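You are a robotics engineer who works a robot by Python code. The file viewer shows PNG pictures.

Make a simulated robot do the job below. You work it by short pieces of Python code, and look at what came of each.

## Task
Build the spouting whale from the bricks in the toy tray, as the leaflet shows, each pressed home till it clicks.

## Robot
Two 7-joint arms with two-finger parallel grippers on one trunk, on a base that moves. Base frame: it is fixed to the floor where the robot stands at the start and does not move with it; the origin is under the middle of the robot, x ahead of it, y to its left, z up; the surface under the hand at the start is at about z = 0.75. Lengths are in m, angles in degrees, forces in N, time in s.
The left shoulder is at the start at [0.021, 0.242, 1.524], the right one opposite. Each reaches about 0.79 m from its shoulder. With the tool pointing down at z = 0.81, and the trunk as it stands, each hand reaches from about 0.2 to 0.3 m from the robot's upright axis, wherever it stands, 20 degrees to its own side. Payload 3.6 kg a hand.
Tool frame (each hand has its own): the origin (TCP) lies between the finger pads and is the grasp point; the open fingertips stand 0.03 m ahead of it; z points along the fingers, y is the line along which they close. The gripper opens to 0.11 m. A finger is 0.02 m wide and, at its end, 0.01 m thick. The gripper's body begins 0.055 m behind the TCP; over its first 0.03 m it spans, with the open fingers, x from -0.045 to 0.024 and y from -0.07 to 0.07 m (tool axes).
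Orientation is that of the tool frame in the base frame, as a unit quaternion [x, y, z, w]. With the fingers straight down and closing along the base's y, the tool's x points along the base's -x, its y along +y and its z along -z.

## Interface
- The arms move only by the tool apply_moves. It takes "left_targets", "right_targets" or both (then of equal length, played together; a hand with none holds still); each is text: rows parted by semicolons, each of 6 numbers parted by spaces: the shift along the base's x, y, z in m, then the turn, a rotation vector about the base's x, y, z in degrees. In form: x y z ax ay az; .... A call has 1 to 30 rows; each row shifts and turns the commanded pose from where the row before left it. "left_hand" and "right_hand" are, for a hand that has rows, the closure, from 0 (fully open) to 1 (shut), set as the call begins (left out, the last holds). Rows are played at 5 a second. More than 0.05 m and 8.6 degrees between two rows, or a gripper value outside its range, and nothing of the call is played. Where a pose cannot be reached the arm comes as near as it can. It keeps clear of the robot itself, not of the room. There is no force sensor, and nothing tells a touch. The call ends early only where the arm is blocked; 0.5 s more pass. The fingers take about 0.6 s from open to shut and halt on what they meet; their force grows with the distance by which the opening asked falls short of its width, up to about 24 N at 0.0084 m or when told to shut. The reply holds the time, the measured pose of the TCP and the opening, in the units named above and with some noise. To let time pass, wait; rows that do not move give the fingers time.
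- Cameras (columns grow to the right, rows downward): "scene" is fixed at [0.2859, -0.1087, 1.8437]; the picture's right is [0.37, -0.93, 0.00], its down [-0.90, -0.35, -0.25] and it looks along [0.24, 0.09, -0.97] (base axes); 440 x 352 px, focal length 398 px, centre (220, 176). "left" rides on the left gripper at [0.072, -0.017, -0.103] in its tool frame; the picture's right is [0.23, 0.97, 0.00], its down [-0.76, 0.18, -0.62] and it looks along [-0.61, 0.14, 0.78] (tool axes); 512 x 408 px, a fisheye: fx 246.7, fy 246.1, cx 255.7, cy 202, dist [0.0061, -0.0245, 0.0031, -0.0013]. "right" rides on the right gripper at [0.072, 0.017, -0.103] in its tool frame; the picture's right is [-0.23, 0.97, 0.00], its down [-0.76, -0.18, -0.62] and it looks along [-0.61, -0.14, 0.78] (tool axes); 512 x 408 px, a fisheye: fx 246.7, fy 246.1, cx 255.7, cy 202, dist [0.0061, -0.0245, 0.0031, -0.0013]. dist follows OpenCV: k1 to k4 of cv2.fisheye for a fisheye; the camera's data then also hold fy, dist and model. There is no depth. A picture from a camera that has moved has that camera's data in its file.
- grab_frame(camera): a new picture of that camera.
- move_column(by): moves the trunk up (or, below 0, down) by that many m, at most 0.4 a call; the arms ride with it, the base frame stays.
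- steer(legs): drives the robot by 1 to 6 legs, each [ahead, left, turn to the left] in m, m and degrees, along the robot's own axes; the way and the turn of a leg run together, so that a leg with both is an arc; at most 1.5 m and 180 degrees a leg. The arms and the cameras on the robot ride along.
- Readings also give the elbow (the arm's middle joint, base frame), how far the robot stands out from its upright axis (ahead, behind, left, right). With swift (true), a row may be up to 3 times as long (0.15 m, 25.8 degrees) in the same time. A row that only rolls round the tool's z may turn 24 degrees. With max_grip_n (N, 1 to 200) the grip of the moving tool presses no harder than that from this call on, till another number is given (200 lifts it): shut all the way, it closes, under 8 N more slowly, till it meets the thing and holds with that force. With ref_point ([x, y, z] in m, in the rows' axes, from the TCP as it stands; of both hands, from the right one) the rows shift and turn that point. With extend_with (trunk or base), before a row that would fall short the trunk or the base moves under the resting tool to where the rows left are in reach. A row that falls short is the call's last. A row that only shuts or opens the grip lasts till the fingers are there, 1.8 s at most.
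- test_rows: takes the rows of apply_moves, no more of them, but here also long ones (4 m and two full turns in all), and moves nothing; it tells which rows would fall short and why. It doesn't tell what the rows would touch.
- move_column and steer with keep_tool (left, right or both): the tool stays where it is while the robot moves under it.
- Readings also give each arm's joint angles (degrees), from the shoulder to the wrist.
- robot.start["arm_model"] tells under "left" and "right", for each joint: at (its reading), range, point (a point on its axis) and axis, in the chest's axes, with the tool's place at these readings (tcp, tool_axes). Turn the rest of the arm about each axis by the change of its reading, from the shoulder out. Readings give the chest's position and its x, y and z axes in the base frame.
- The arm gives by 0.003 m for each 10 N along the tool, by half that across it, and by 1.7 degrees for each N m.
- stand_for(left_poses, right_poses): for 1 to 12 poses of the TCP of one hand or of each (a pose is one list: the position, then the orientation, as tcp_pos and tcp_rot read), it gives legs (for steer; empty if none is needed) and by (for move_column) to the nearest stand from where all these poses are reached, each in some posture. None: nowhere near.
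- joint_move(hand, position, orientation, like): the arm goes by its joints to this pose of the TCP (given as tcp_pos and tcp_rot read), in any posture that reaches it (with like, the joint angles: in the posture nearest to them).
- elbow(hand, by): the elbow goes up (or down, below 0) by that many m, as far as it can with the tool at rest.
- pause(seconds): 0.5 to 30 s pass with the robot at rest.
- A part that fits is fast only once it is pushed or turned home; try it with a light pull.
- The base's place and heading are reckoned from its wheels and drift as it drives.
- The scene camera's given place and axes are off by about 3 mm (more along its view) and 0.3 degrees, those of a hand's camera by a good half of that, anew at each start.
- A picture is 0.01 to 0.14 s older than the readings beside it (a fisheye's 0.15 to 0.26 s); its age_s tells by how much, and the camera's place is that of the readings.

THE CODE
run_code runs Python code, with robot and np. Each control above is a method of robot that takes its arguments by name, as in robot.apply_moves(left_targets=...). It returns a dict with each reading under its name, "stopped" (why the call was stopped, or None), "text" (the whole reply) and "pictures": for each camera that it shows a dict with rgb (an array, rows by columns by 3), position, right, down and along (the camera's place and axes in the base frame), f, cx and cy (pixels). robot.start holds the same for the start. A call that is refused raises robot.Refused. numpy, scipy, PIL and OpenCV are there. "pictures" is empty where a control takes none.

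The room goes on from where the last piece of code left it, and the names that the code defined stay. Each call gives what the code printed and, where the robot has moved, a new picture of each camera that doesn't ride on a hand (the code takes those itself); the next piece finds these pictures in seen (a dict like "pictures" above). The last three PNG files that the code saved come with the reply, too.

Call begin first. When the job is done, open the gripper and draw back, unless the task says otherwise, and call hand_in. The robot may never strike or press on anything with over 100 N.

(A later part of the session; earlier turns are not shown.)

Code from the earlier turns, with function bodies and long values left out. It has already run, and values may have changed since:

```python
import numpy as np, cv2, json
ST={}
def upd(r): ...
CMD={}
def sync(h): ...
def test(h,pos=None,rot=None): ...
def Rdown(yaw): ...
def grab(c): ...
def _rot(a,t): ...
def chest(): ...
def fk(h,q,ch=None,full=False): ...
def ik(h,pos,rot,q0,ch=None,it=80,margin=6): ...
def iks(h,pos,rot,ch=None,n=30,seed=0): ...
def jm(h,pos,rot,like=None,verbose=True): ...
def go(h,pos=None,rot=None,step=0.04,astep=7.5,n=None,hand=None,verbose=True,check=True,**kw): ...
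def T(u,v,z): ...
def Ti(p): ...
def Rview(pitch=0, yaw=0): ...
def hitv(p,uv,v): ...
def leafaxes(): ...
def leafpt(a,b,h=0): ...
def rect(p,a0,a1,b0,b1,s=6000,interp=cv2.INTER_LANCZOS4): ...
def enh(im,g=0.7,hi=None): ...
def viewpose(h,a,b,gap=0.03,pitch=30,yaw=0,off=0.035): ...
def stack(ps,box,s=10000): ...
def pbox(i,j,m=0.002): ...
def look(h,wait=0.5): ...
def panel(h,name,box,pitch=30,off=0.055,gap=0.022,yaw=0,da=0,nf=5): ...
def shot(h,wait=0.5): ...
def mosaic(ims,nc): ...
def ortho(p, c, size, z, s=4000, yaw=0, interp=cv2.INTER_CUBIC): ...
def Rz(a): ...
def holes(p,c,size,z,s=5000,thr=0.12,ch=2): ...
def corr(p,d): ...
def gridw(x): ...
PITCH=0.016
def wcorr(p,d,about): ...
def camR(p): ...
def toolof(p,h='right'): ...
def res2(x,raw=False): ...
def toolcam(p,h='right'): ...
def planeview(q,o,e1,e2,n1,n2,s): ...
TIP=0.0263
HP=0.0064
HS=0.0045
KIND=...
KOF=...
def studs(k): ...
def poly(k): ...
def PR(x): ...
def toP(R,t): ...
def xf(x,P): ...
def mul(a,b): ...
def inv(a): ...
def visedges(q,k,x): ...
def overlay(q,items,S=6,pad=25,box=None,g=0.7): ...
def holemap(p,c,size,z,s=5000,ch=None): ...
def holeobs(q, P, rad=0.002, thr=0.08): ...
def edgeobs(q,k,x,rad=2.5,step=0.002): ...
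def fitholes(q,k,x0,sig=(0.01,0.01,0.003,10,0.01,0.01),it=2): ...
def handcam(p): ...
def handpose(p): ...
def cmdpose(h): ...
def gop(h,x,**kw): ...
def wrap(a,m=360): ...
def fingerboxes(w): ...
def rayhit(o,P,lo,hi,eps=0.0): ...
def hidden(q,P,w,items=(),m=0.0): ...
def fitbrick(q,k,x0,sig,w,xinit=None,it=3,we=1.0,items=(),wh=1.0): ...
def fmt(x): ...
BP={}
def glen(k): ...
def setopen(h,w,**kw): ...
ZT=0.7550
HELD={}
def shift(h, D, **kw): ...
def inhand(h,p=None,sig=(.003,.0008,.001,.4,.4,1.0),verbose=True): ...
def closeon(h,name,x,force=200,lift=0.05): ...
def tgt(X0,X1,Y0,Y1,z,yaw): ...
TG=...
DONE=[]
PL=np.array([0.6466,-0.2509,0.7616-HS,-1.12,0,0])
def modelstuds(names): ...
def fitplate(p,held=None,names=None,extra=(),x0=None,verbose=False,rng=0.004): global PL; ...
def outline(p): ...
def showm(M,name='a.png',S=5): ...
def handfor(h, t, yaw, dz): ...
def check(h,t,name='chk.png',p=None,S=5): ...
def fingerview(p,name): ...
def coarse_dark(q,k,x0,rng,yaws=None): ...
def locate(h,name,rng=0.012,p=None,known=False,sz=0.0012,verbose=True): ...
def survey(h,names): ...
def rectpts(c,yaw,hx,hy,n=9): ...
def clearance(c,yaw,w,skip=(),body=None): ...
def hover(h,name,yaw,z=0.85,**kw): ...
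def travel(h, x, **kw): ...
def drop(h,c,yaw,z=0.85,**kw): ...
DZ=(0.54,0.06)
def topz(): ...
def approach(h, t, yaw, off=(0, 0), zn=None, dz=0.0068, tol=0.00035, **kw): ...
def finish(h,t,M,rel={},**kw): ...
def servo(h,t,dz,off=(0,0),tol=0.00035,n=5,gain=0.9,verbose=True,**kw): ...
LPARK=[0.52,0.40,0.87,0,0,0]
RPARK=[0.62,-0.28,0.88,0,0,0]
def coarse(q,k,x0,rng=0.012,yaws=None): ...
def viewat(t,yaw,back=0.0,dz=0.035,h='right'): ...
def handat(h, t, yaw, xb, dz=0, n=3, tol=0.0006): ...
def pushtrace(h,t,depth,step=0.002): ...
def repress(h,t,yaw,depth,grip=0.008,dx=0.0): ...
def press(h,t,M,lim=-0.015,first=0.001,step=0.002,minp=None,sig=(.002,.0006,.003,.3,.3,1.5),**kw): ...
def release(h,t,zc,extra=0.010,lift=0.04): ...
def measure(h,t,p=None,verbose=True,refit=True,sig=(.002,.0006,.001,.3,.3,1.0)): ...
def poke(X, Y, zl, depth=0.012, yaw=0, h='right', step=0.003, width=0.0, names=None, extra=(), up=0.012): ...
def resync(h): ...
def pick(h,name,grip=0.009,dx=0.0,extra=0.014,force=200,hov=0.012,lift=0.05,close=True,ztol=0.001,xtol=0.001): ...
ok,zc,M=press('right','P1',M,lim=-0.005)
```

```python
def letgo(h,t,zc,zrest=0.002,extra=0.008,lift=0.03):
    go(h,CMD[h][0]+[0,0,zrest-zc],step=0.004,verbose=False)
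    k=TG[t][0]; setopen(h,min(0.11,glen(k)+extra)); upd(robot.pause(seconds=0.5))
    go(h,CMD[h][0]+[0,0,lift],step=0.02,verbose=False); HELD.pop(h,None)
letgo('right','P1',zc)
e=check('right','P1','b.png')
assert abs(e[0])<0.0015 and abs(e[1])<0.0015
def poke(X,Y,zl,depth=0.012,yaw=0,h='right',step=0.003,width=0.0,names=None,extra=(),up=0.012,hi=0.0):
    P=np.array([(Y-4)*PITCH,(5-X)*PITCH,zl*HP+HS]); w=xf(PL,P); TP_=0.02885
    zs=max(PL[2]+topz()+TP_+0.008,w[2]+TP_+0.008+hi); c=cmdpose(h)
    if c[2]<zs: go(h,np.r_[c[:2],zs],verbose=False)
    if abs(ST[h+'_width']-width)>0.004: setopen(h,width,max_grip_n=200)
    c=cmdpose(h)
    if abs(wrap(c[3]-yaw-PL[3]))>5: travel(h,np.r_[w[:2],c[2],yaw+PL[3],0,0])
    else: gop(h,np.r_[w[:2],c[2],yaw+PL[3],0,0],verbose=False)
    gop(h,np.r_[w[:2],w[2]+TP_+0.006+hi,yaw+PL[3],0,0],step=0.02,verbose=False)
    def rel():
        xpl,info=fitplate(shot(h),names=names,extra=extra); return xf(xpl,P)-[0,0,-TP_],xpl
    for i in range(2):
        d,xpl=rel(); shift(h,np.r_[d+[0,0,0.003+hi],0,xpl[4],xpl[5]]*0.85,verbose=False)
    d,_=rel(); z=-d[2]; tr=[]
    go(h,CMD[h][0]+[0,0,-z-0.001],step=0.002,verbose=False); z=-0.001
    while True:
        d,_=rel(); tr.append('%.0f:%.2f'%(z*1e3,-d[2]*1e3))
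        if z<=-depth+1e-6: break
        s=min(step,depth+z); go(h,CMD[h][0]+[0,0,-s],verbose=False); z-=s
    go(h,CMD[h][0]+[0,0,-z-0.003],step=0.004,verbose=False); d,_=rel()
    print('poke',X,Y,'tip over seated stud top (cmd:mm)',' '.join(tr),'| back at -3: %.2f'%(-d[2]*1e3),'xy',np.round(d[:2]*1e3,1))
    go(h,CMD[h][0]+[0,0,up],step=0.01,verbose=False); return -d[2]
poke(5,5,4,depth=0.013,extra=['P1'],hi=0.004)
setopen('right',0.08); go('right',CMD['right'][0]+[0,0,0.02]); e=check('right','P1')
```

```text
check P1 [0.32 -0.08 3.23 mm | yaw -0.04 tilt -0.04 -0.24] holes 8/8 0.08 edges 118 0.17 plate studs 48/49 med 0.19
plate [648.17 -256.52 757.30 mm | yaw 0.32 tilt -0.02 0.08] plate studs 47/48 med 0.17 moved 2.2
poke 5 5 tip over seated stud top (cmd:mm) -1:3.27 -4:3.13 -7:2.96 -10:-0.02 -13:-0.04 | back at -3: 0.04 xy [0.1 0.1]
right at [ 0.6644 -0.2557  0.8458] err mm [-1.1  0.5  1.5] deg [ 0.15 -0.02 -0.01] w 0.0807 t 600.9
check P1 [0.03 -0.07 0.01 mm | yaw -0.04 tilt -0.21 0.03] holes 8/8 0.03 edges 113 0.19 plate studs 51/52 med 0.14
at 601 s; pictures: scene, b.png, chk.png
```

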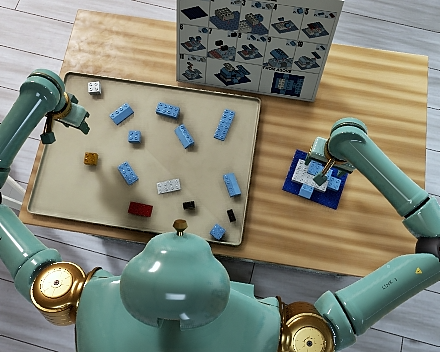

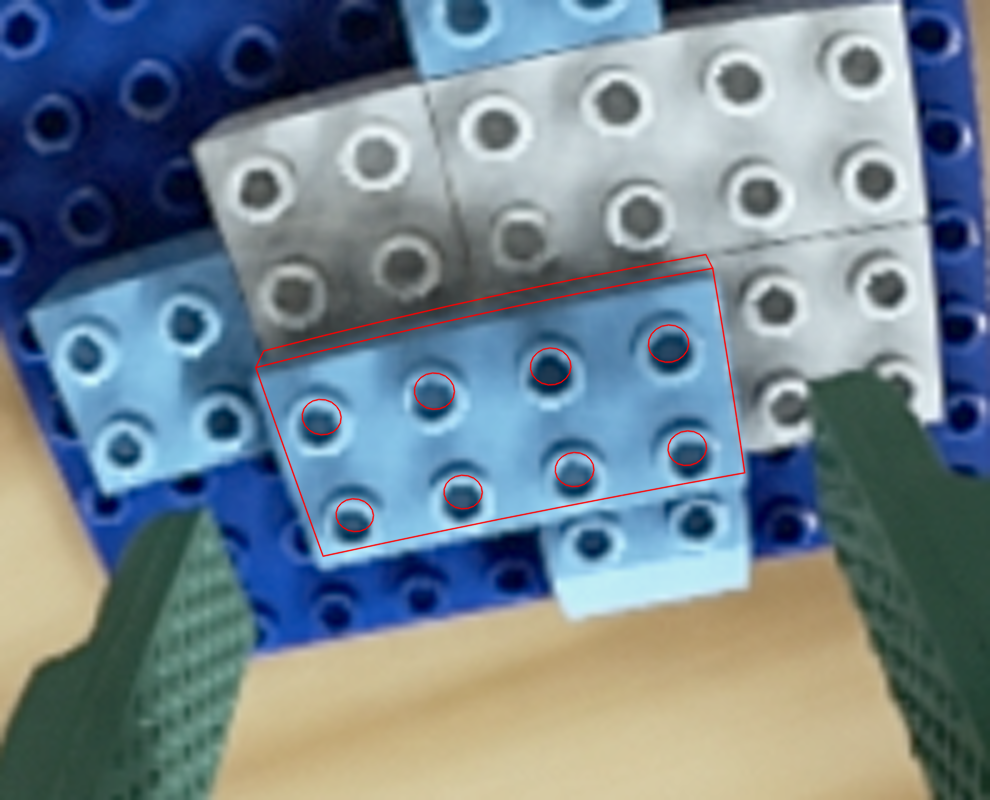

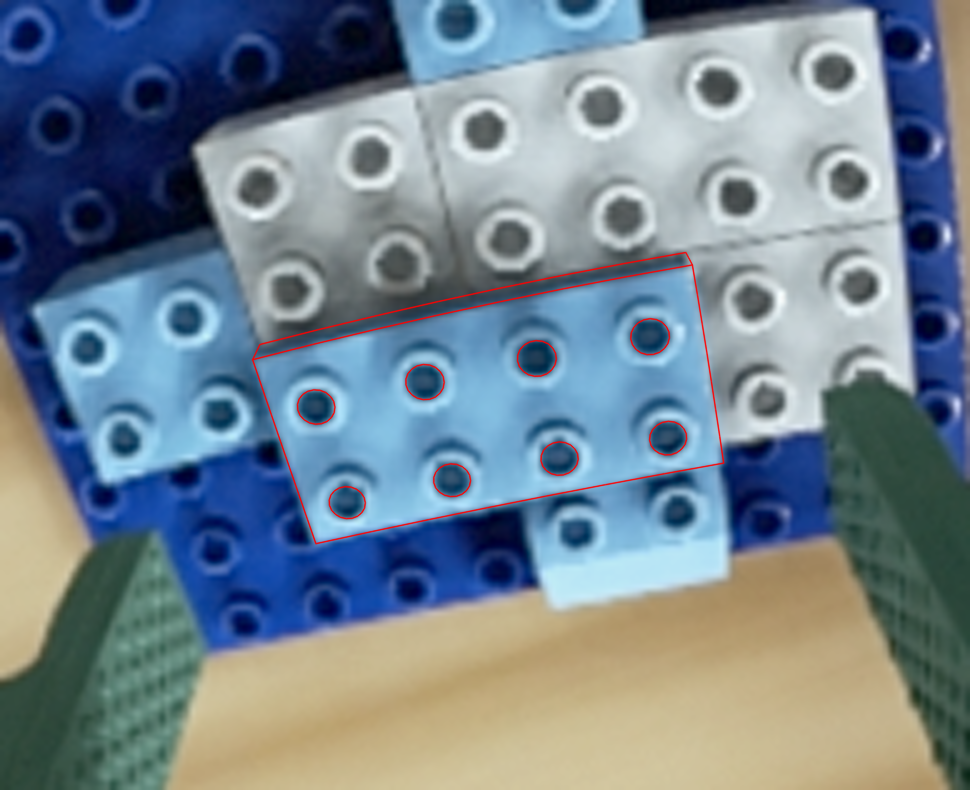

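```python
DONE.append('P1')
go('right',np.r_[CMD['right'][0][:2],0.86]); travel('right',RPARK)
hover('left','p24b',-33,z=0.84)
p,x=pick('left','p24b',grip=0.0038,ztol=0.0005)
p,x=drop('left',DZ,0)
travel('left',LPARK)
hover('right','p24b',0,z=0.84)
p,x=pick('right','p24b',grip=0.0046,ztol=0.0004)
M=approach('right','P2',0,off=(-0.0012,0),zn=HP+0.002,dz=0.0056)
```

```text
right at [ 0.6645 -0.2559  0.8619] err mm [-1.   0.3  1.9] deg [ 0.15  0.09 -0.01] w 0.0807 t 602.0
right joints [127.6, 64.7, -102.8, 116.3, 134.1, -109.6, 98.6] elbow [0.4633, -0.5215, 1.0671] chest [0.1838, -0.064, 1.0271]
hover p24b yaw -33.4 clear [(np.float64(37.9), 'rp'), (np.float64(46.5), 'wp'), (np.float64(50.3), 'b22a')]
left joints [84.1, 54.8, -57.5, 126.1, 136.7, -137.1, 72.3] elbow [0.2776, 0.4545, 0.9476] chest [0.1843, -0.0634, 1.0249]
  pick p24b [-0.67 -0.57 -51.55 mm | yaw 179.95 tilt -0.10 0.13]
  pick p24b [0.04 0.24 -33.47 mm | yaw -179.94 tilt 0.04 0.20]
  pick p24b [0.03 -1.09 -30.56 mm | yaw 180.00 tilt -0.04 0.14]
held p24b [0.24 0.56 -31.08 mm | yaw -179.93 tilt 0.01 -0.52] tip above underside 4.8 holes 8/8 0.17 edges 99 0.30 w 0.063
drop clear [(np.float64(21.2), 's24c'), (np.float64(23.1), 'wp'), (np.float64(47.0), 's24b')]
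left joints [100.9, 19.7, -76.7, 106.0, 131.3, -128.4, 118.2] elbow [0.4252, 0.3193, 0.9845] chest [0.1844, -0.0632, 1.0265]
p24b in hand frame [1.71 0.67 -96.67 mm | yaw -179.99 tilt -0.21 -0.05] world [541.37 61.41 754.13 mm | yaw 179.95 tilt -0.02 0.01] holes 8/8 0.10 edges 101 0.17 score 0.84
left joints [89.7, 62.0, -56.3, 99.0, 135.3, -137.3, 72.5] elbow [0.2504, 0.4698, 0.9767] chest [0.1855, -0.0628, 1.0257]
hover p24b yaw -0.1 clear [(np.float64(21.2), 's24c'), (np.float64(25.6), 'wp'), (np.float64(44.8), 's24b')]
right joints [121.9, 4.4, -102.2, 92.6, 130.8, -94.1, 126.3] elbow [0.552, -0.2241, 1.0828] chest [0.1854, -0.0627, 1.0257]
  pick p24b [-1.09 1.80 -49.32 mm | yaw -179.64 tilt 0.10 -0.17]
  pick p24b [0.71 -0.67 -35.47 mm | yaw 179.87 tilt 0.16 0.05]
  pick p24b [-0.35 -0.17 -31.12 mm | yaw 179.89 tilt 0.12 0.03]
held p24b [-0.50 -0.26 -30.87 mm | yaw 179.86 tilt -0.06 0.27] tip above underside 4.6 holes 8/8 0.16 edges 95 0.23 w 0.0627
right joints [124.1, 59.7, -104.5, 112.8, 128.9, -103.8, 96.9] elbow [0.4863, -0.504, 1.0605] chest [0.1846, -0.0638, 1.0267]
plate [648.27 -256.11 757.71 mm | yaw 0.21 tilt -0.09 0.19] plate studs 36/37 med 0.13 moved 0.5
P2 err [-1.52 -1.06 15.92 mm | yaw -0.07 tilt -0.28 -0.22] | in hand [-0.57 -0.34 -30.75 mm | yaw 179.88 tilt -0.20 0.27] plate studs 32/32 med 0.18
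P2 err [-0.91 0.12 13.80 mm | yaw -0.12 tilt 0.32 -0.01] | in hand [-0.67 -0.27 -30.55 mm | yaw 179.88 tilt -0.07 0.23] plate studs 32/32 med 0.21
P2 err [-1.40 -0.40 12.03 mm | yaw -0.12 tilt -0.18 0.13] | in hand [-0.70 -0.29 -30.61 mm | yaw 179.86 tilt -0.13 0.51] plate studs 33/35 med 0.19
P2 err [-1.39 0.97 5.04 mm | yaw -0.15 tilt -0.20 -0.07] | in hand [-0.77 -0.23 -30.42 mm | yaw 179.87 tilt -0.08 0.36] plate studs 33/33 med 0.14
P2 err [0.10 0.33 4.69 mm | yaw 0.30 tilt 0.06 0.07] | in hand [-0.69 -0.27 -30.53 mm | yaw 179.88 tilt -0.13 0.24] plate studs 33/35 med 0.16
P2 err [-0.18 -0.85 5.51 mm | yaw -0.21 tilt 0.22 0.08] | in hand [-0.73 -0.23 -30.44 mm | yaw 179.86 tilt -0.04 0.26] plate studs 35/35 med 0.13
P2 err [-0.11 -0.37 6.22 mm | yaw 0.07 tilt -0.20 0.09] | in hand [-0.71 -0.24 -30.46 mm | yaw 179.87 tilt -0.05 0.25] plate studs 34/35 med 0.17
P2 err [0.35 -0.31 5.56 mm | yaw 0.13 tilt -0.15 0.02] | in hand [-0.73 -0.24 -30.45 mm | yaw 179.88 tilt -0.08 0.23] plate studs 34/35 med 0.13
at 644 s; pictures: scene, held.png, outline.png, a.png
```

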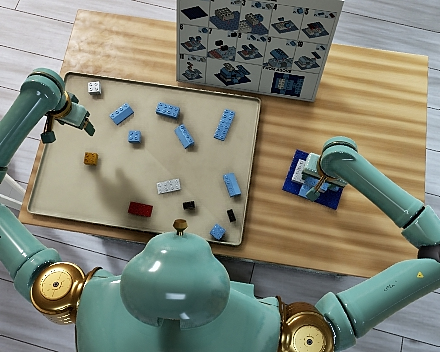

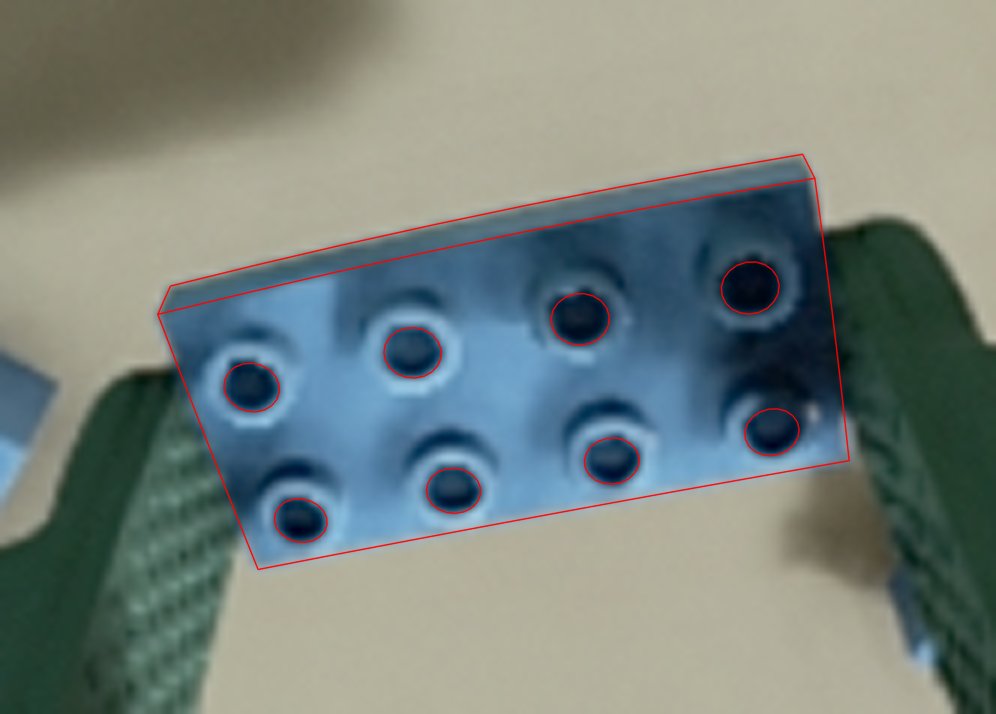

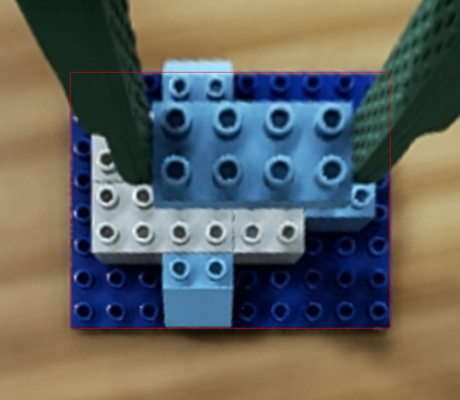

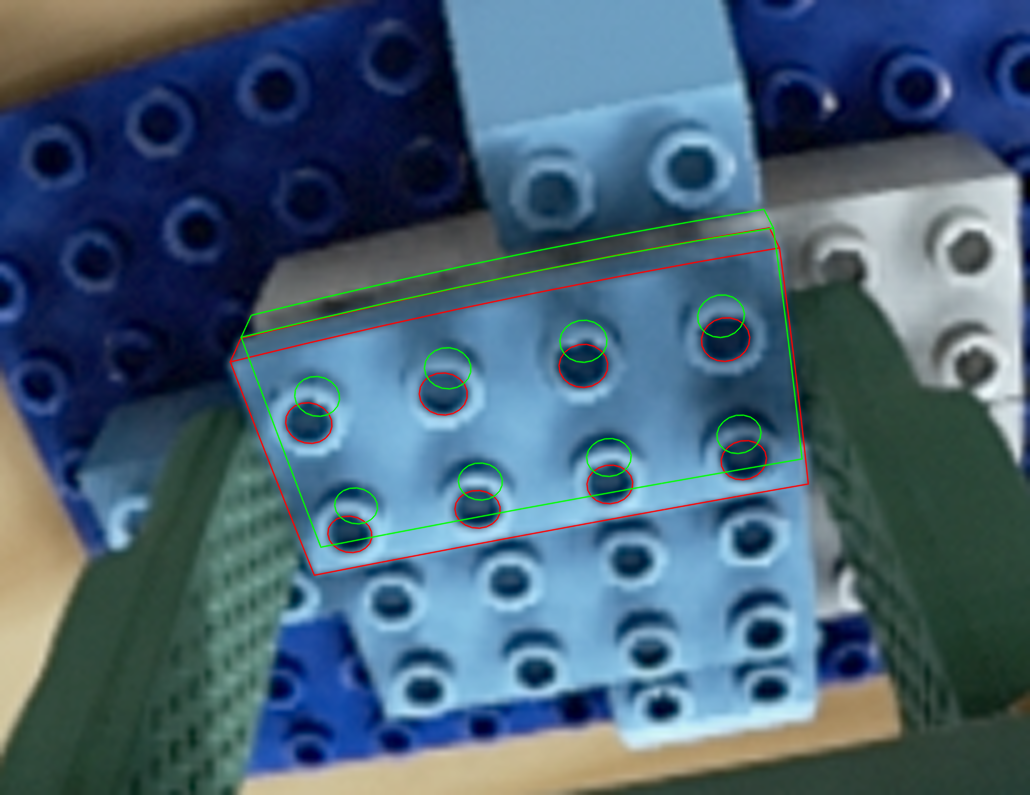

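```python
ok,zc,M=press('right','P2',M,lim=-0.003)
assert M['e'][2]<0.0035
letgo('right','P2',zc)
e=check('right','P2','b.png')
assert abs(e[0])<0.0015 and abs(e[1])<0.0015
poke(5,3,4,depth=0.013,extra=['P2'],hi=0.004)
setopen('right',0.08); go('right',CMD['right'][0]+[0,0,0.02]); e=check('right','P2')
```

```text
cmd 1.0 err [0.35 -0.09 2.90 mm | yaw -0.05 tilt -0.21 -0.29] seat z -33.41 held x -0.71 z -30.51 tilt 0.2
cmd -1.0 err [0.37 -0.08 2.79 mm | yaw -0.02 tilt -0.13 -0.21] seat z -33.29 held x -0.71 z -30.50 tilt 0.3
cmd -3.0 err [0.35 -0.05 2.74 mm | yaw -0.02 tilt -0.02 -0.43] seat z -33.21 held x -0.73 z -30.48 tilt 0.3
LIMIT
check P2 [0.24 -0.07 2.75 mm | yaw -0.05 tilt 0.13 0.01] holes 8/8 0.09 edges 118 0.22 plate studs 40/40 med 0.13
poke 5 3 tip over seated stud top (cmd:mm) -1:3.16 -4:2.89 -7:0.00 -10:-0.02 -13:-0.04 | back at -3: 0.01 xy [-0.6 -0.9]
right at [ 0.6325 -0.2539  0.8448] err mm [-0.4  1.8  1.4] deg [-0.27 -0.18  0.11] w 0.0799 t 665.4
check P2 [0.22 -0.14 -0.60 mm | yaw -0.14 tilt -0.71 0.74] holes 8/8 0.07 edges 122 0.26 plate studs 43/45 med 0.14
at 666 s; pictures: scene, a.png, b.png, chk.png
```

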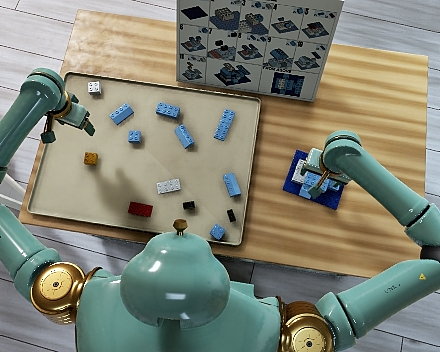

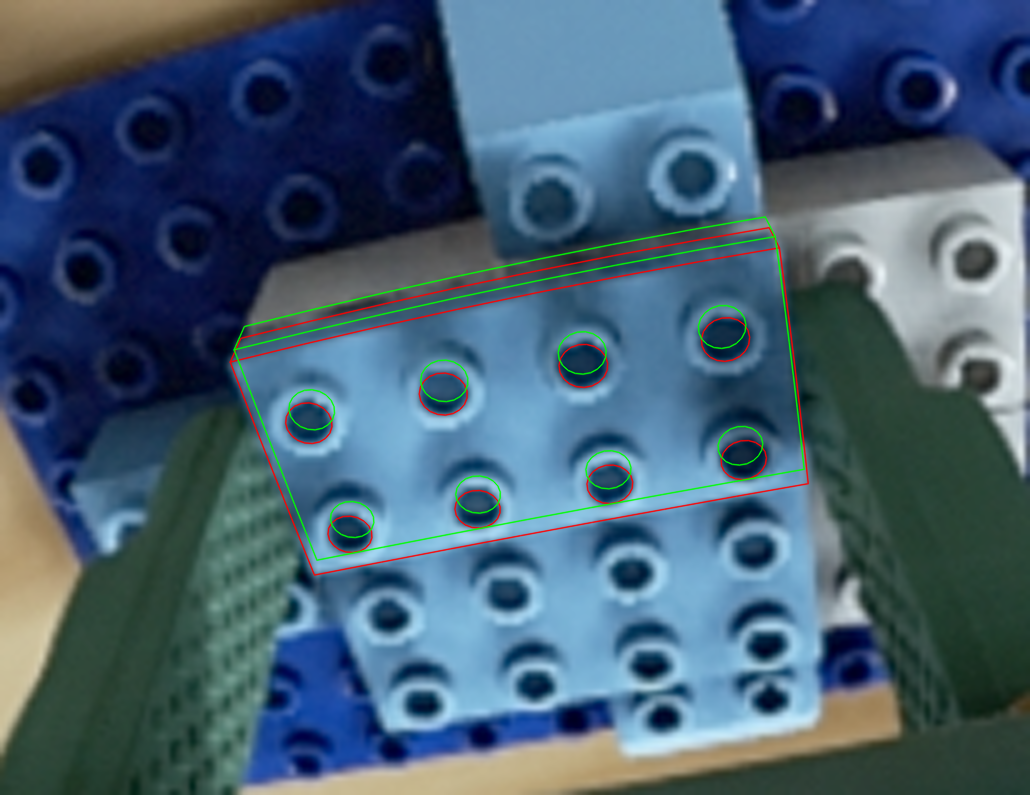

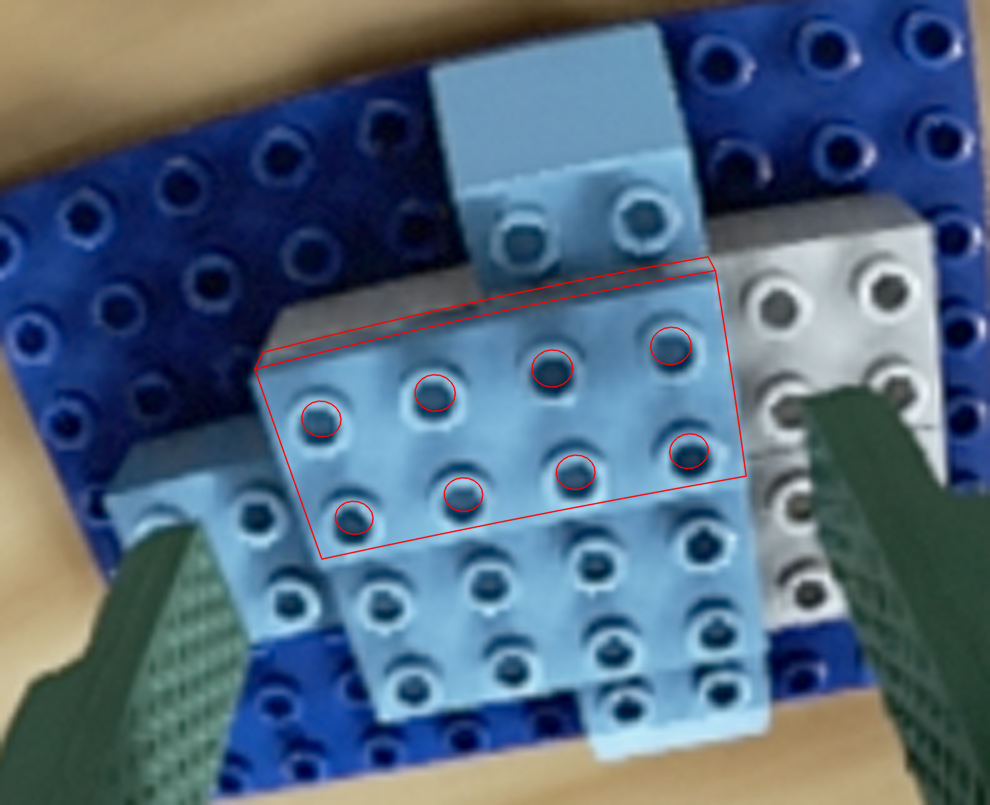

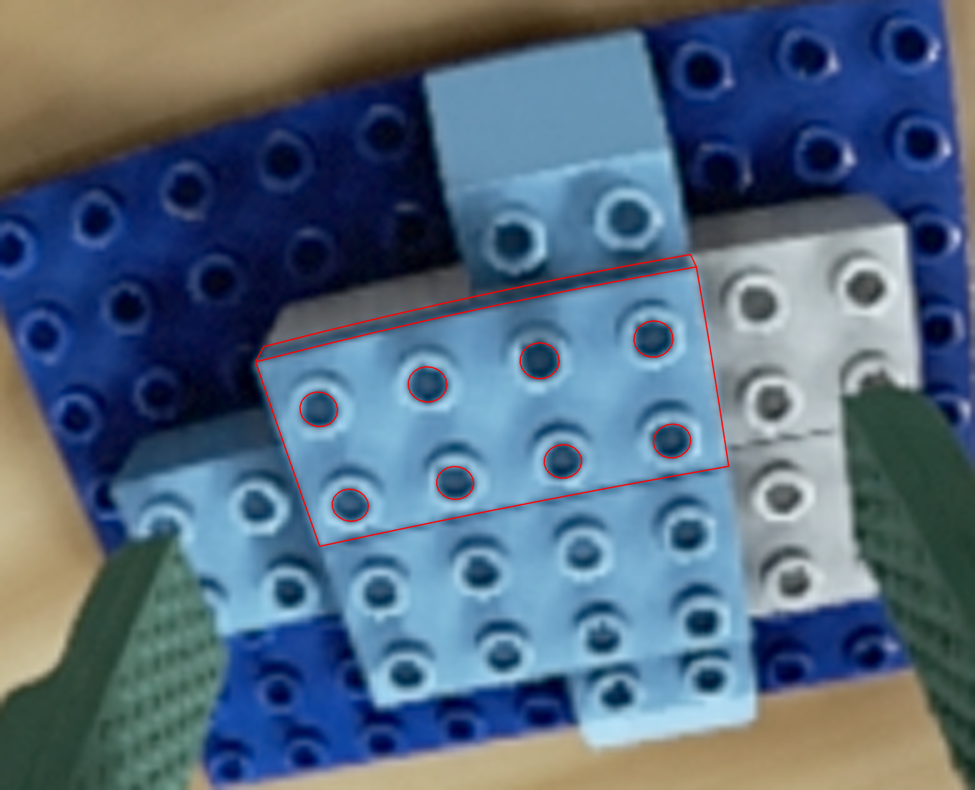

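```python
DONE.append('P2')
go('right',np.r_[CMD['right'][0][:2],0.86]); travel('right',RPARK)
print(test('left',[0.385,0.171,0.83],Rdown(10.7)))
hover('left','rp',10,z=0.83)
p,x=pick('left','rp',grip=0.0038,ztol=0.0005)
p,x=drop('left',DZ,0)
travel('left',LPARK)
hover('right','rp',0,z=0.84)
p,x=pick('right','rp',grip=0.0035,ztol=0.0004)
M=approach('right','RP',90,off=(0,0.0012),zn=HP+0.002,dz=0.0056)
```

```text
right at [ 0.6339 -0.2552  0.8633] err mm [1.  0.5 3.3] deg [-0.27 -0.18  0.11] w 0.0799 t 666.5
right joints [128.3, 64.3, -103.3, 116.0, 134.7, -109.8, 98.8] elbow [0.4635, -0.5212, 1.0674] chest [0.1841, -0.063, 1.0256]
left hand would fall short: row 1 (row 1: joint 4 at its end (1 is at the shoulder); short by 0.013 m and 1.0 degrees; the last pose is in reach with the trunk moved by 0.05 m; with extend_with the robot looks for a place from which the rows are in reach)
hover rp yaw 10.7 clear [(np.float64(37.7), 'rim'), (np.float64(41.9), 'wp'), (np.float64(71.9), 'ka')]
Traceback (most recent call last):
  File "code43", line 20, in hover
    travel(h,np.r_[b[:2],z,y,0,0],**kw)
    ~~~~~~^^^^^^^^^^^^^^^^^^^^^^^^^^^^^
  File "code43", line 26, in travel
    r=gop(h,c+(np.array(x)-c)*i/n,verbose=False,**kw); YAW[h]=y0+(x[3]-y0)*i/n
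  File "code34", line 12, in gop
    R,t=PR(x); return go(h,t,Rot.from_matrix(R@FL),**kw)
                      ~~^^^^^^^^^^^^^^^^^^^^^^^^^^^^^^^^
  File "code8", line 14, in go
    if 'every row is in reach' not in t: raise RuntimeError('reach: '+t)
                                         ^^^^^^^^^^^^^^^^^^^^^^^^^^^^^^^
RuntimeError: reach: left hand would fall short: row 1 (row 1: joint 4 at its end (1 is at the shoulder); short by 0.012 m and 1.0 degrees; the last pose is in reach with the trunk moved by 0.05 m; with extend_with the robot looks for a place from which the rows are in reach)
at 667 s; pictures: scene
```

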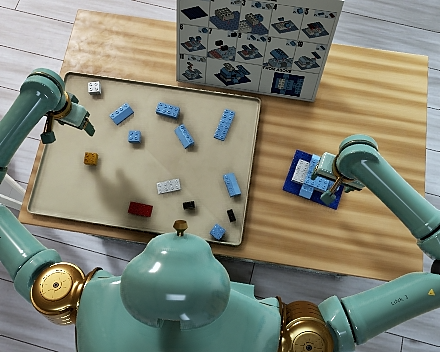

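```python
hover('left','w22',29,z=0.84)
p,x=pick('left','w22')
p,x=drop('left',(0.61,0.035),0)
travel('left',LPARK)
r=upd(robot.move_column(by=0.09,keep_tool='both')); print(ST['chest position'],ST['left_joint angles'],ST['right_joint angles'])
sync('left');sync('right')
print(test('left',[0.385,0.171,0.83],Rdown(10.7)))
```

```text
hover w22 yaw 29.0 clear [(np.float64(17.8), 'rim'), (np.float64(53.9), 'rim'), (np.float64(76.5), 's24a')]
left joints [99.7, 30.4, -55.9, 37.7, 106.0, -125.9, 62.8] elbow [0.393, 0.3717, 0.9927] chest [0.1838, -0.0632, 1.0256]
  pick w22 [0.13 0.14 -63.53 mm | yaw -0.73 tilt 0.05 0.11]
  pick w22 [0.81 -1.08 -39.51 mm | yaw 0.21 tilt -0.09 -0.04]
  pick w22 [-0.15 0.09 -34.45 mm | yaw 0.05 tilt -0.14 -0.17]
held w22 [-0.34 0.53 -35.10 mm | yaw 0.26 tilt 0.02 -0.25] tip above underside 8.8 holes 4/4 0.12 edges 69 0.16 w 0.0309
drop clear [(np.float64(30.7), 'p26'), (np.float64(38.1), 's24b'), (np.float64(40.4), 's24c')]
left joints [98.9, 8.7, -72.4, 84.6, 127.0, -132.7, 109.3] elbow [0.4461, 0.2636, 0.9725] chest [0.1841, -0.0633, 1.0254]
w22 in hand frame [0.06 -0.49 -96.07 mm | yaw 0.21 tilt -0.11 -0.14] world [609.51 34.87 755.18 mm | yaw 0.66 tilt -0.02 -0.03] holes 4/4 0.15 edges 90 0.13 score 0.86
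left joints [87.9, 61.5, -53.9, 98.5, 135.7, -139.2, 73.7] elbow [0.2512, 0.4665, 0.9723] chest [0.1847, -0.0642, 1.0255]
[0.1481, -0.0716, 1.1144] [68.5, 52.8, -47.6, 88.0, 115.2, -128.6, 59.2] [110.8, 59.2, -107.0, 107.5, 119.4, -94.6, 88.7]
every row is in reach
at 689 s; pictures: scene, held.png
```

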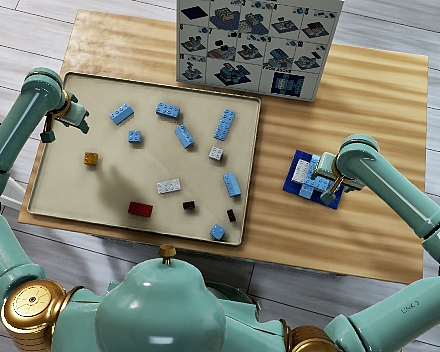

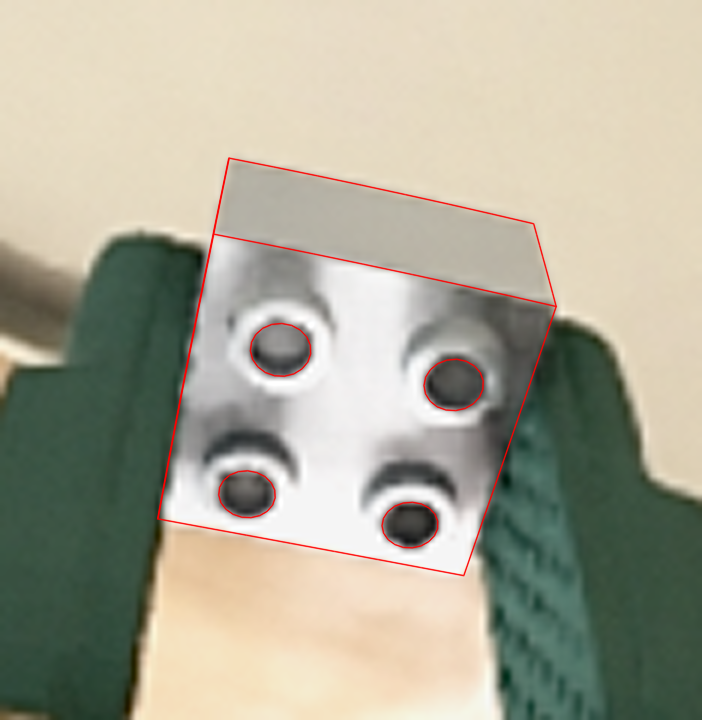

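```python
hover('left','rp',10,z=0.83)
p,x=pick('left','rp',grip=0.0038,ztol=0.0005)
p,x=drop('left',DZ,0)
travel('left',LPARK)
hover('right','rp',0,z=0.84)
p,x=pick('right','rp',grip=0.0035,ztol=0.0004)
M=approach('right','RP',90,off=(0,0.0012),zn=HP+0.002,dz=0.0056)
```

```text
hover rp yaw 10.7 clear [(np.float64(37.7), 'rim'), (np.float64(41.9), 'wp'), (np.float64(71.9), 'ka')]
left joints [64.1, 49.4, -68.2, 134.9, 109.8, -124.9, 120.0] elbow [0.2404, 0.4238, 0.9822] chest [0.1469, -0.072, 1.1155]
  pick rp [2.41 -0.47 -50.93 mm | yaw 0.08 tilt 0.00 0.30]
  pick rp [-0.51 0.92 -32.79 mm | yaw 0.09 tilt -0.01 0.47]
  pick rp [-0.80 -0.16 -30.28 mm | yaw 0.17 tilt 0.01 0.46]
held rp [-0.13 0.52 -30.15 mm | yaw 0.12 tilt -0.12 -0.04] tip above underside 3.9 holes 8/8 0.17 edges 102 0.24 w 0.063
drop clear [(np.float64(21.2), 's24c'), (np.float64(23.1), 'wp'), (np.float64(37.3), 'w22')]
left joints [75.1, 16.1, -68.6, 96.0, 111.8, -131.3, 106.3] elbow [0.3695, 0.2902, 0.982] chest [0.1453, -0.071, 1.116]
rp in hand frame [-0.43 0.03 -95.08 mm | yaw 0.07 tilt 0.05 0.35] world [538.95 59.83 754.86 mm | yaw -0.41 tilt -0.04 0.01] holes 8/8 0.18 edges 120 0.17 score 0.78
left joints [64.1, 51.1, -41.5, 88.8, 113.9, -131.7, 59.5] elbow [0.2372, 0.4311, 0.9983] chest [0.1461, -0.0713, 1.1167]
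hover rp yaw -0.4 clear [(np.float64(20.5), 's24c'), (np.float64(23.5), 'wp'), (np.float64(45.0), 'w22')]
right joints [103.0, 1.7, -106.2, 81.2, 119.2, -88.8, 118.2] elbow [0.5188, -0.2187, 1.1083] chest [0.1462, -0.0713, 1.1167]
  pick rp [1.53 0.52 -47.98 mm | yaw 0.30 tilt 0.10 0.14]
  pick rp [-0.24 -1.06 -34.57 mm | yaw 0.39 tilt 0.36 0.13]
  pick rp [-0.38 -0.43 -30.04 mm | yaw -0.08 tilt 0.05 0.05]
held rp [-0.14 -0.23 -30.11 mm | yaw -0.22 tilt 0.02 0.16] tip above underside 3.8 holes 8/8 0.15 edges 96 0.19 w 0.0629
right joints [93.2, 45.9, -90.3, 96.1, 113.7, -100.8, 3.9] elbow [0.4937, -0.4517, 1.0756] chest [0.1463, -0.0711, 1.1167]
plate [648.07 -254.94 756.06 mm | yaw 0.50 tilt -0.10 0.13] plate studs 41/42 med 0.16 moved 1.4
RP err [1.09 -0.99 12.57 mm | yaw -0.46 tilt 0.03 -0.03] | in hand [-0.47 -0.36 -29.68 mm | yaw -0.40 tilt 0.17 0.11] plate studs 29/33 med 0.16
RP err [1.63 -0.44 13.20 mm | yaw 0.04 tilt 0.21 -0.22] | in hand [-0.47 -0.38 -29.71 mm | yaw -0.43 tilt 0.18 0.13] plate studs 30/33 med 0.18
RP err [1.32 0.63 6.67 mm | yaw 0.01 tilt 0.10 -0.15] | in hand [-0.51 -0.40 -29.66 mm | yaw -0.44 tilt 0.12 0.22] plate studs 27/32 med 0.18
RP err [0.47 -0.19 5.86 mm | yaw -0.01 tilt 0.11 -0.09] | in hand [-0.46 -0.41 -29.73 mm | yaw -0.45 tilt 0.11 0.19] plate studs 29/32 med 0.14
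at 728 s; pictures: scene, held.png, outline.png, a.png
```

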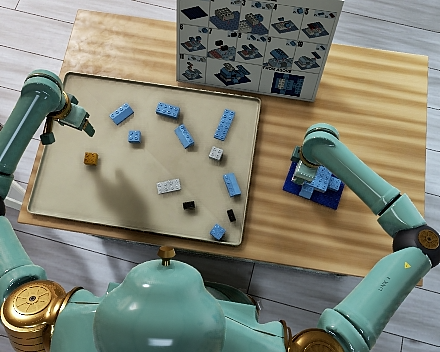

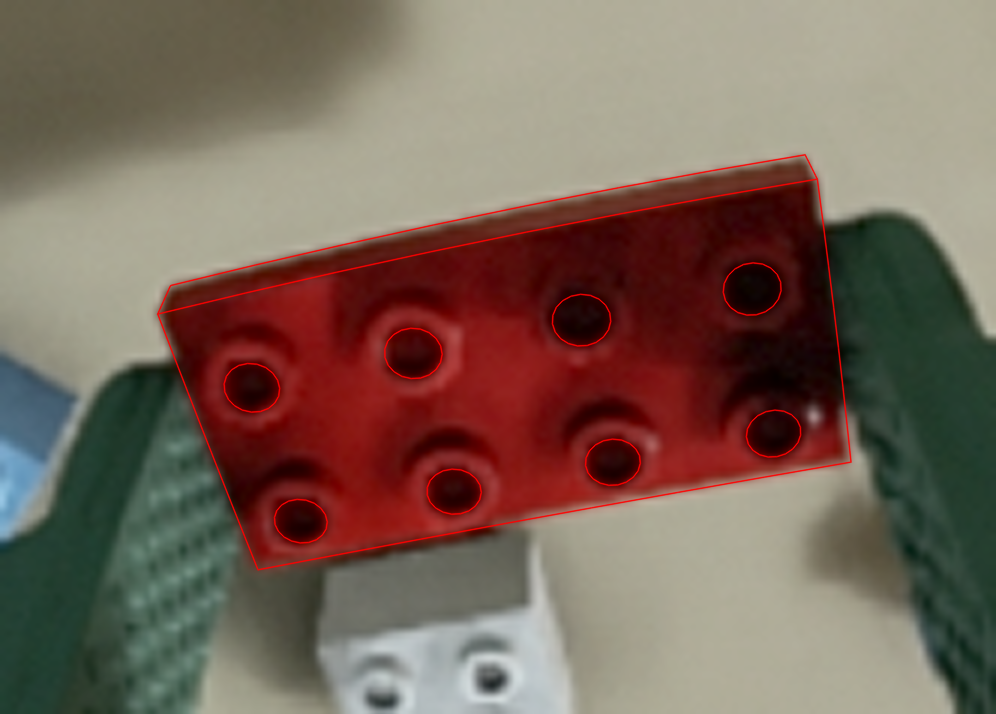

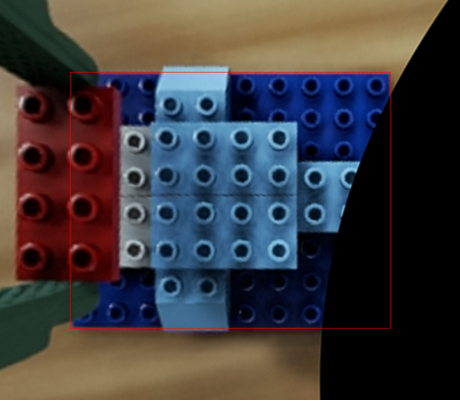

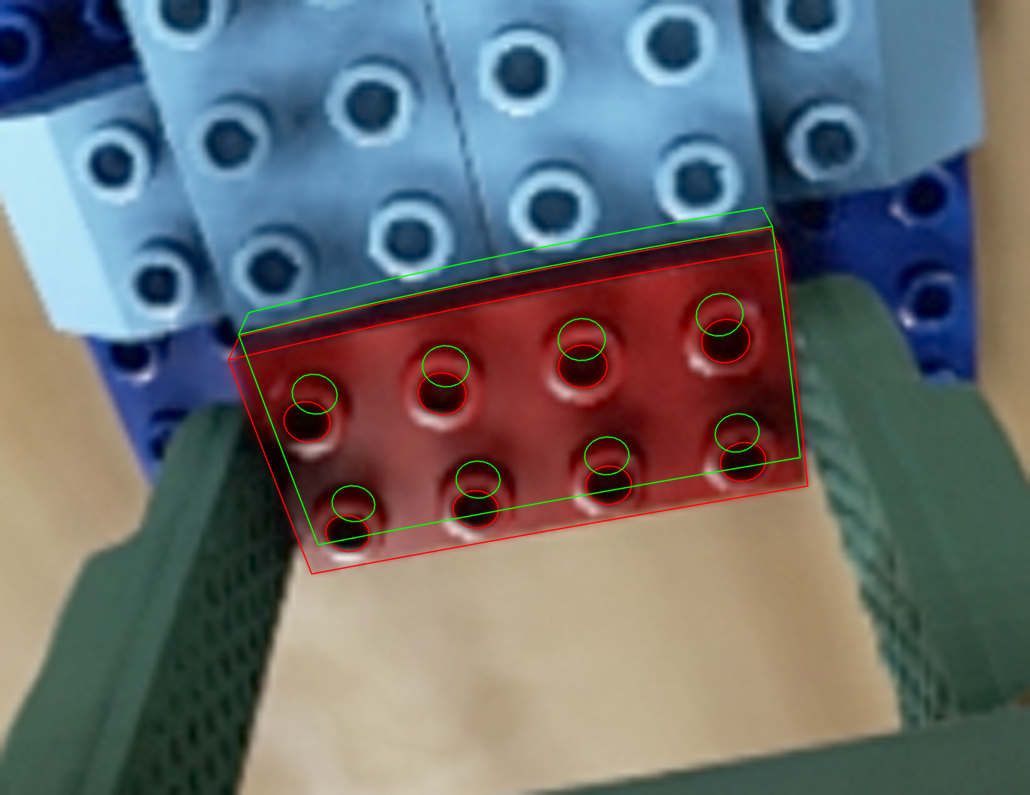

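```python
ok,zc,M=press('right','RP',M,lim=-0.003)
assert M['e'][2]<0.0036
letgo('right','RP',zc)
e=check('right','RP','b.png')
assert abs(e[0])<0.0015 and abs(e[1])<0.0015
poke(2,4,4,depth=0.013,yaw=90,extra=['RP'],hi=0.004)
setopen('right',0.08); go('right',CMD['right'][0]+[0,0,0.02]); e=check('right','RP')
```

```text
cmd 1.0 err [0.04 -0.10 3.07 mm | yaw -0.07 tilt -0.10 0.05] seat z -32.57 held x -0.64 z -29.50 tilt 0.4
cmd -1.0 err [0.19 -0.12 2.69 mm | yaw -0.03 tilt -0.00 -0.07] seat z -32.37 held x -0.49 z -29.68 tilt 0.2
cmd -3.0 err [0.18 -0.11 2.29 mm | yaw 0.01 tilt -0.34 0.15] seat z -31.96 held x -0.50 z -29.67 tilt 0.3
LIMIT
check RP [-0.01 -0.03 2.84 mm | yaw 0.15 tilt -0.17 -0.22] holes 8/8 0.06 edges 75 0.27 plate studs 35/38 med 0.12
poke 2 4 tip over seated stud top (cmd:mm) -1:2.99 -4:2.98 -7:0.24 -10:0.21 -13:0.16 | back at -3: 0.25 xy [-0.2 -0.1]
right at [ 0.6492 -0.207   0.8451] err mm [ 1.1 -0.7  0.3] deg [ 0.12 -0.14 -0.08] w 0.0796 t 747.5
check RP [-0.52 -0.04 0.57 mm | yaw -0.02 tilt -0.13 1.02] holes 8/8 0.11 edges 98 0.23 plate studs 39/40 med 0.11
at 748 s; pictures: scene, a.png, b.png, chk.png
```

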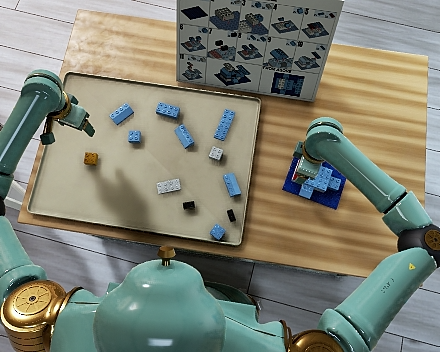

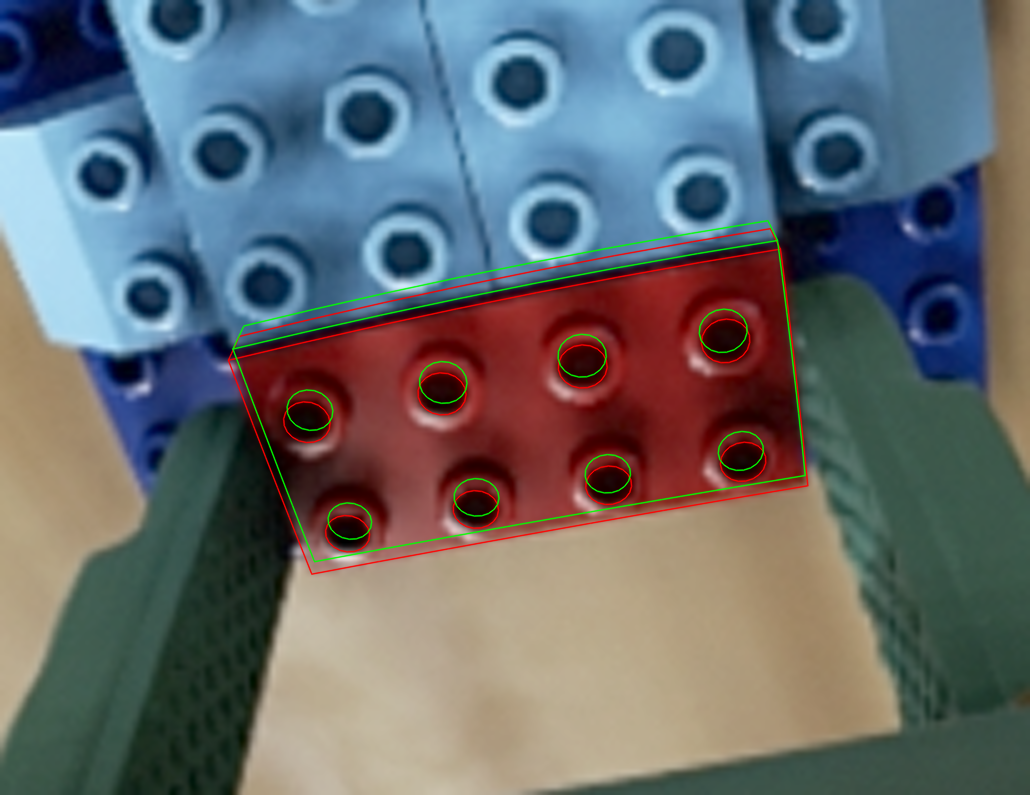

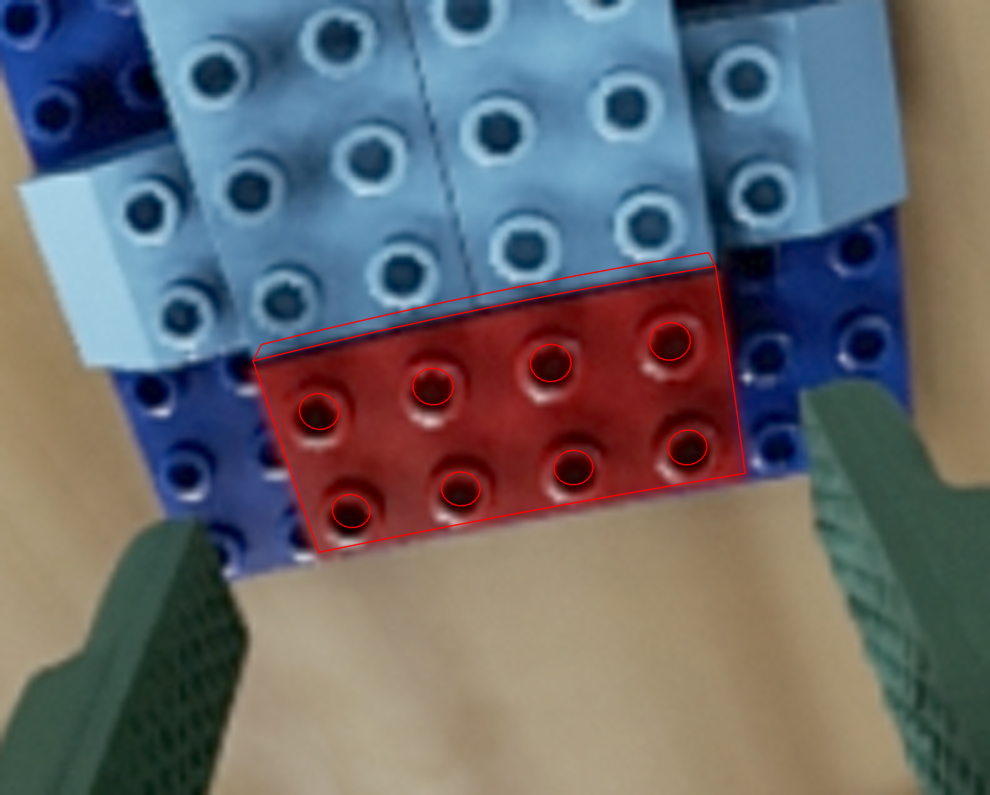

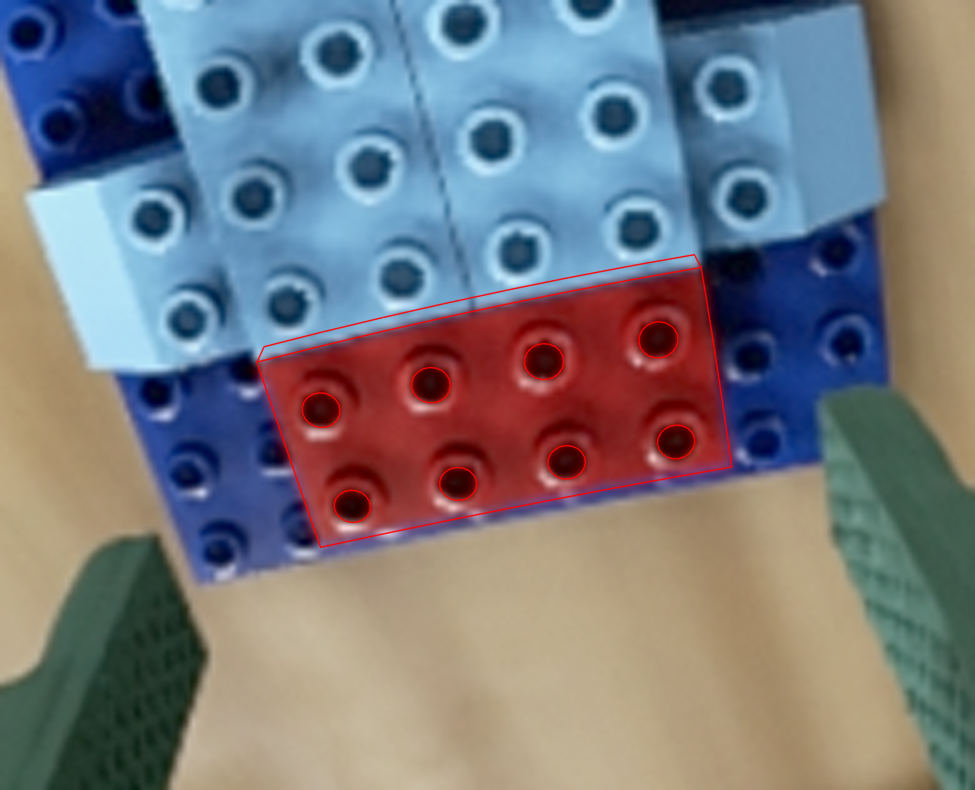

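```python
DONE.append('RP')
go('right',np.r_[CMD['right'][0][:2],0.86]); travel('right',RPARK)
hover('left','b22a',21,z=0.84)
p,x=pick('left','b22a')
p,x=drop('left',DZ,0)
travel('left',LPARK)
hover('right','b22a',0,z=0.84)
p,x=pick('right','b22a',grip=0.010)
M=approach('right','C',0)
```

```text
right at [ 0.6476 -0.2081  0.8598] err mm [-0.5 -1.8 -0.2] deg [ 0.12 -0.14 -0.08] w 0.0796 t 748.6
right joints [104.6, 59.5, -100.9, 107.0, 117.8, -97.5, 90.2] elbow [0.449, -0.512, 1.1167] chest [0.1466, -0.073, 1.1179]
hover b22a yaw 21.0 clear [(np.float64(34.7), 's24a'), (np.float64(68.5), 'b24'), (np.float64(80.9), 's24b')]
left joints [69.7, 35.2, -53.5, 86.0, 107.2, -127.9, 92.9] elbow [0.3063, 0.3763, 0.9807] chest [0.1467, -0.0711, 1.1153]
  pick b22a [-1.67 1.05 -61.64 mm | yaw 0.18 tilt 0.07 0.42]
  pick b22a [0.82 0.60 -40.65 mm | yaw 0.22 tilt 0.07 0.44]
  pick b22a [0.00 -0.01 -34.82 mm | yaw 0.22 tilt 0.03 0.51]
held b22a [0.26 0.54 -35.15 mm | yaw 0.11 tilt -0.07 0.04] tip above underside 8.9 holes 4/4 0.08 edges 67 0.16 w 0.0308
drop clear [(np.float64(28.0), 'wp'), (np.float64(36.8), 's24c'), (np.float64(37.3), 'w22')]
left joints [73.6, 15.6, -66.7, 95.9, 111.6, -133.5, 107.1] elbow [0.3656, 0.284, 0.9731] chest [0.1451, -0.0708, 1.1167]
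b22a in hand frame [-2.08 -0.51 -94.80 mm | yaw 0.28 tilt 0.13 0.49] world [538.36 60.42 754.58 mm | yaw 0.11 tilt -0.03 -0.01] holes 4/4 0.22 edges 88 0.21 score 0.86
left joints [63.0, 49.5, -38.9, 87.8, 113.7, -134.1, 60.1] elbow [0.2387, 0.4252, 0.9915] chest [0.1451, -0.0727, 1.1172]
hover b22a yaw 0.1 clear [(np.float64(25.9), 'wp'), (np.float64(36.5), 's24c'), (np.float64(45.1), 'w22')]
right joints [100.3, 2.6, -102.5, 82.3, 117.0, -92.7, 120.4] elbow [0.5199, -0.2195, 1.093] chest [0.1451, -0.0726, 1.1172]
  pick b22a [2.92 1.71 -62.41 mm | yaw 0.10 tilt 0.39 0.16]
  pick b22a [0.02 -0.89 -38.44 mm | yaw -0.45 tilt 0.39 0.10]
  pick b22a [0.07 0.96 -36.61 mm | yaw 0.61 tilt 0.30 0.10]
held b22a [0.11 -0.37 -36.35 mm | yaw 0.26 tilt -0.12 -0.35] tip above underside 10.1 holes 4/4 0.10 edges 65 0.12 w 0.0303
right joints [100.4, 49.8, -100.5, 97.5, 114.8, -93.7, 88.9] elbow [0.4837, -0.4706, 1.0983] chest [0.1451, -0.0724, 1.1172]
plate [648.05 -255.34 756.62 mm | yaw 0.60 tilt -0.00 0.10] plate studs 40/40 med 0.14 moved 0.9
C err [-2.09 0.61 8.61 mm | yaw -0.29 tilt -0.11 -0.21] | in hand [-0.26 -0.26 -35.91 mm | yaw 0.20 tilt -0.01 -0.31] plate studs 33/36 med 0.19
C err [0.45 -0.02 7.41 mm | yaw 0.05 tilt -0.07 -0.16] | in hand [-0.29 -0.23 -35.82 mm | yaw 0.13 tilt 0.04 -0.31] plate studs 34/35 med 0.18
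at 787 s; pictures: scene, held.png, outline.png, a.png
```

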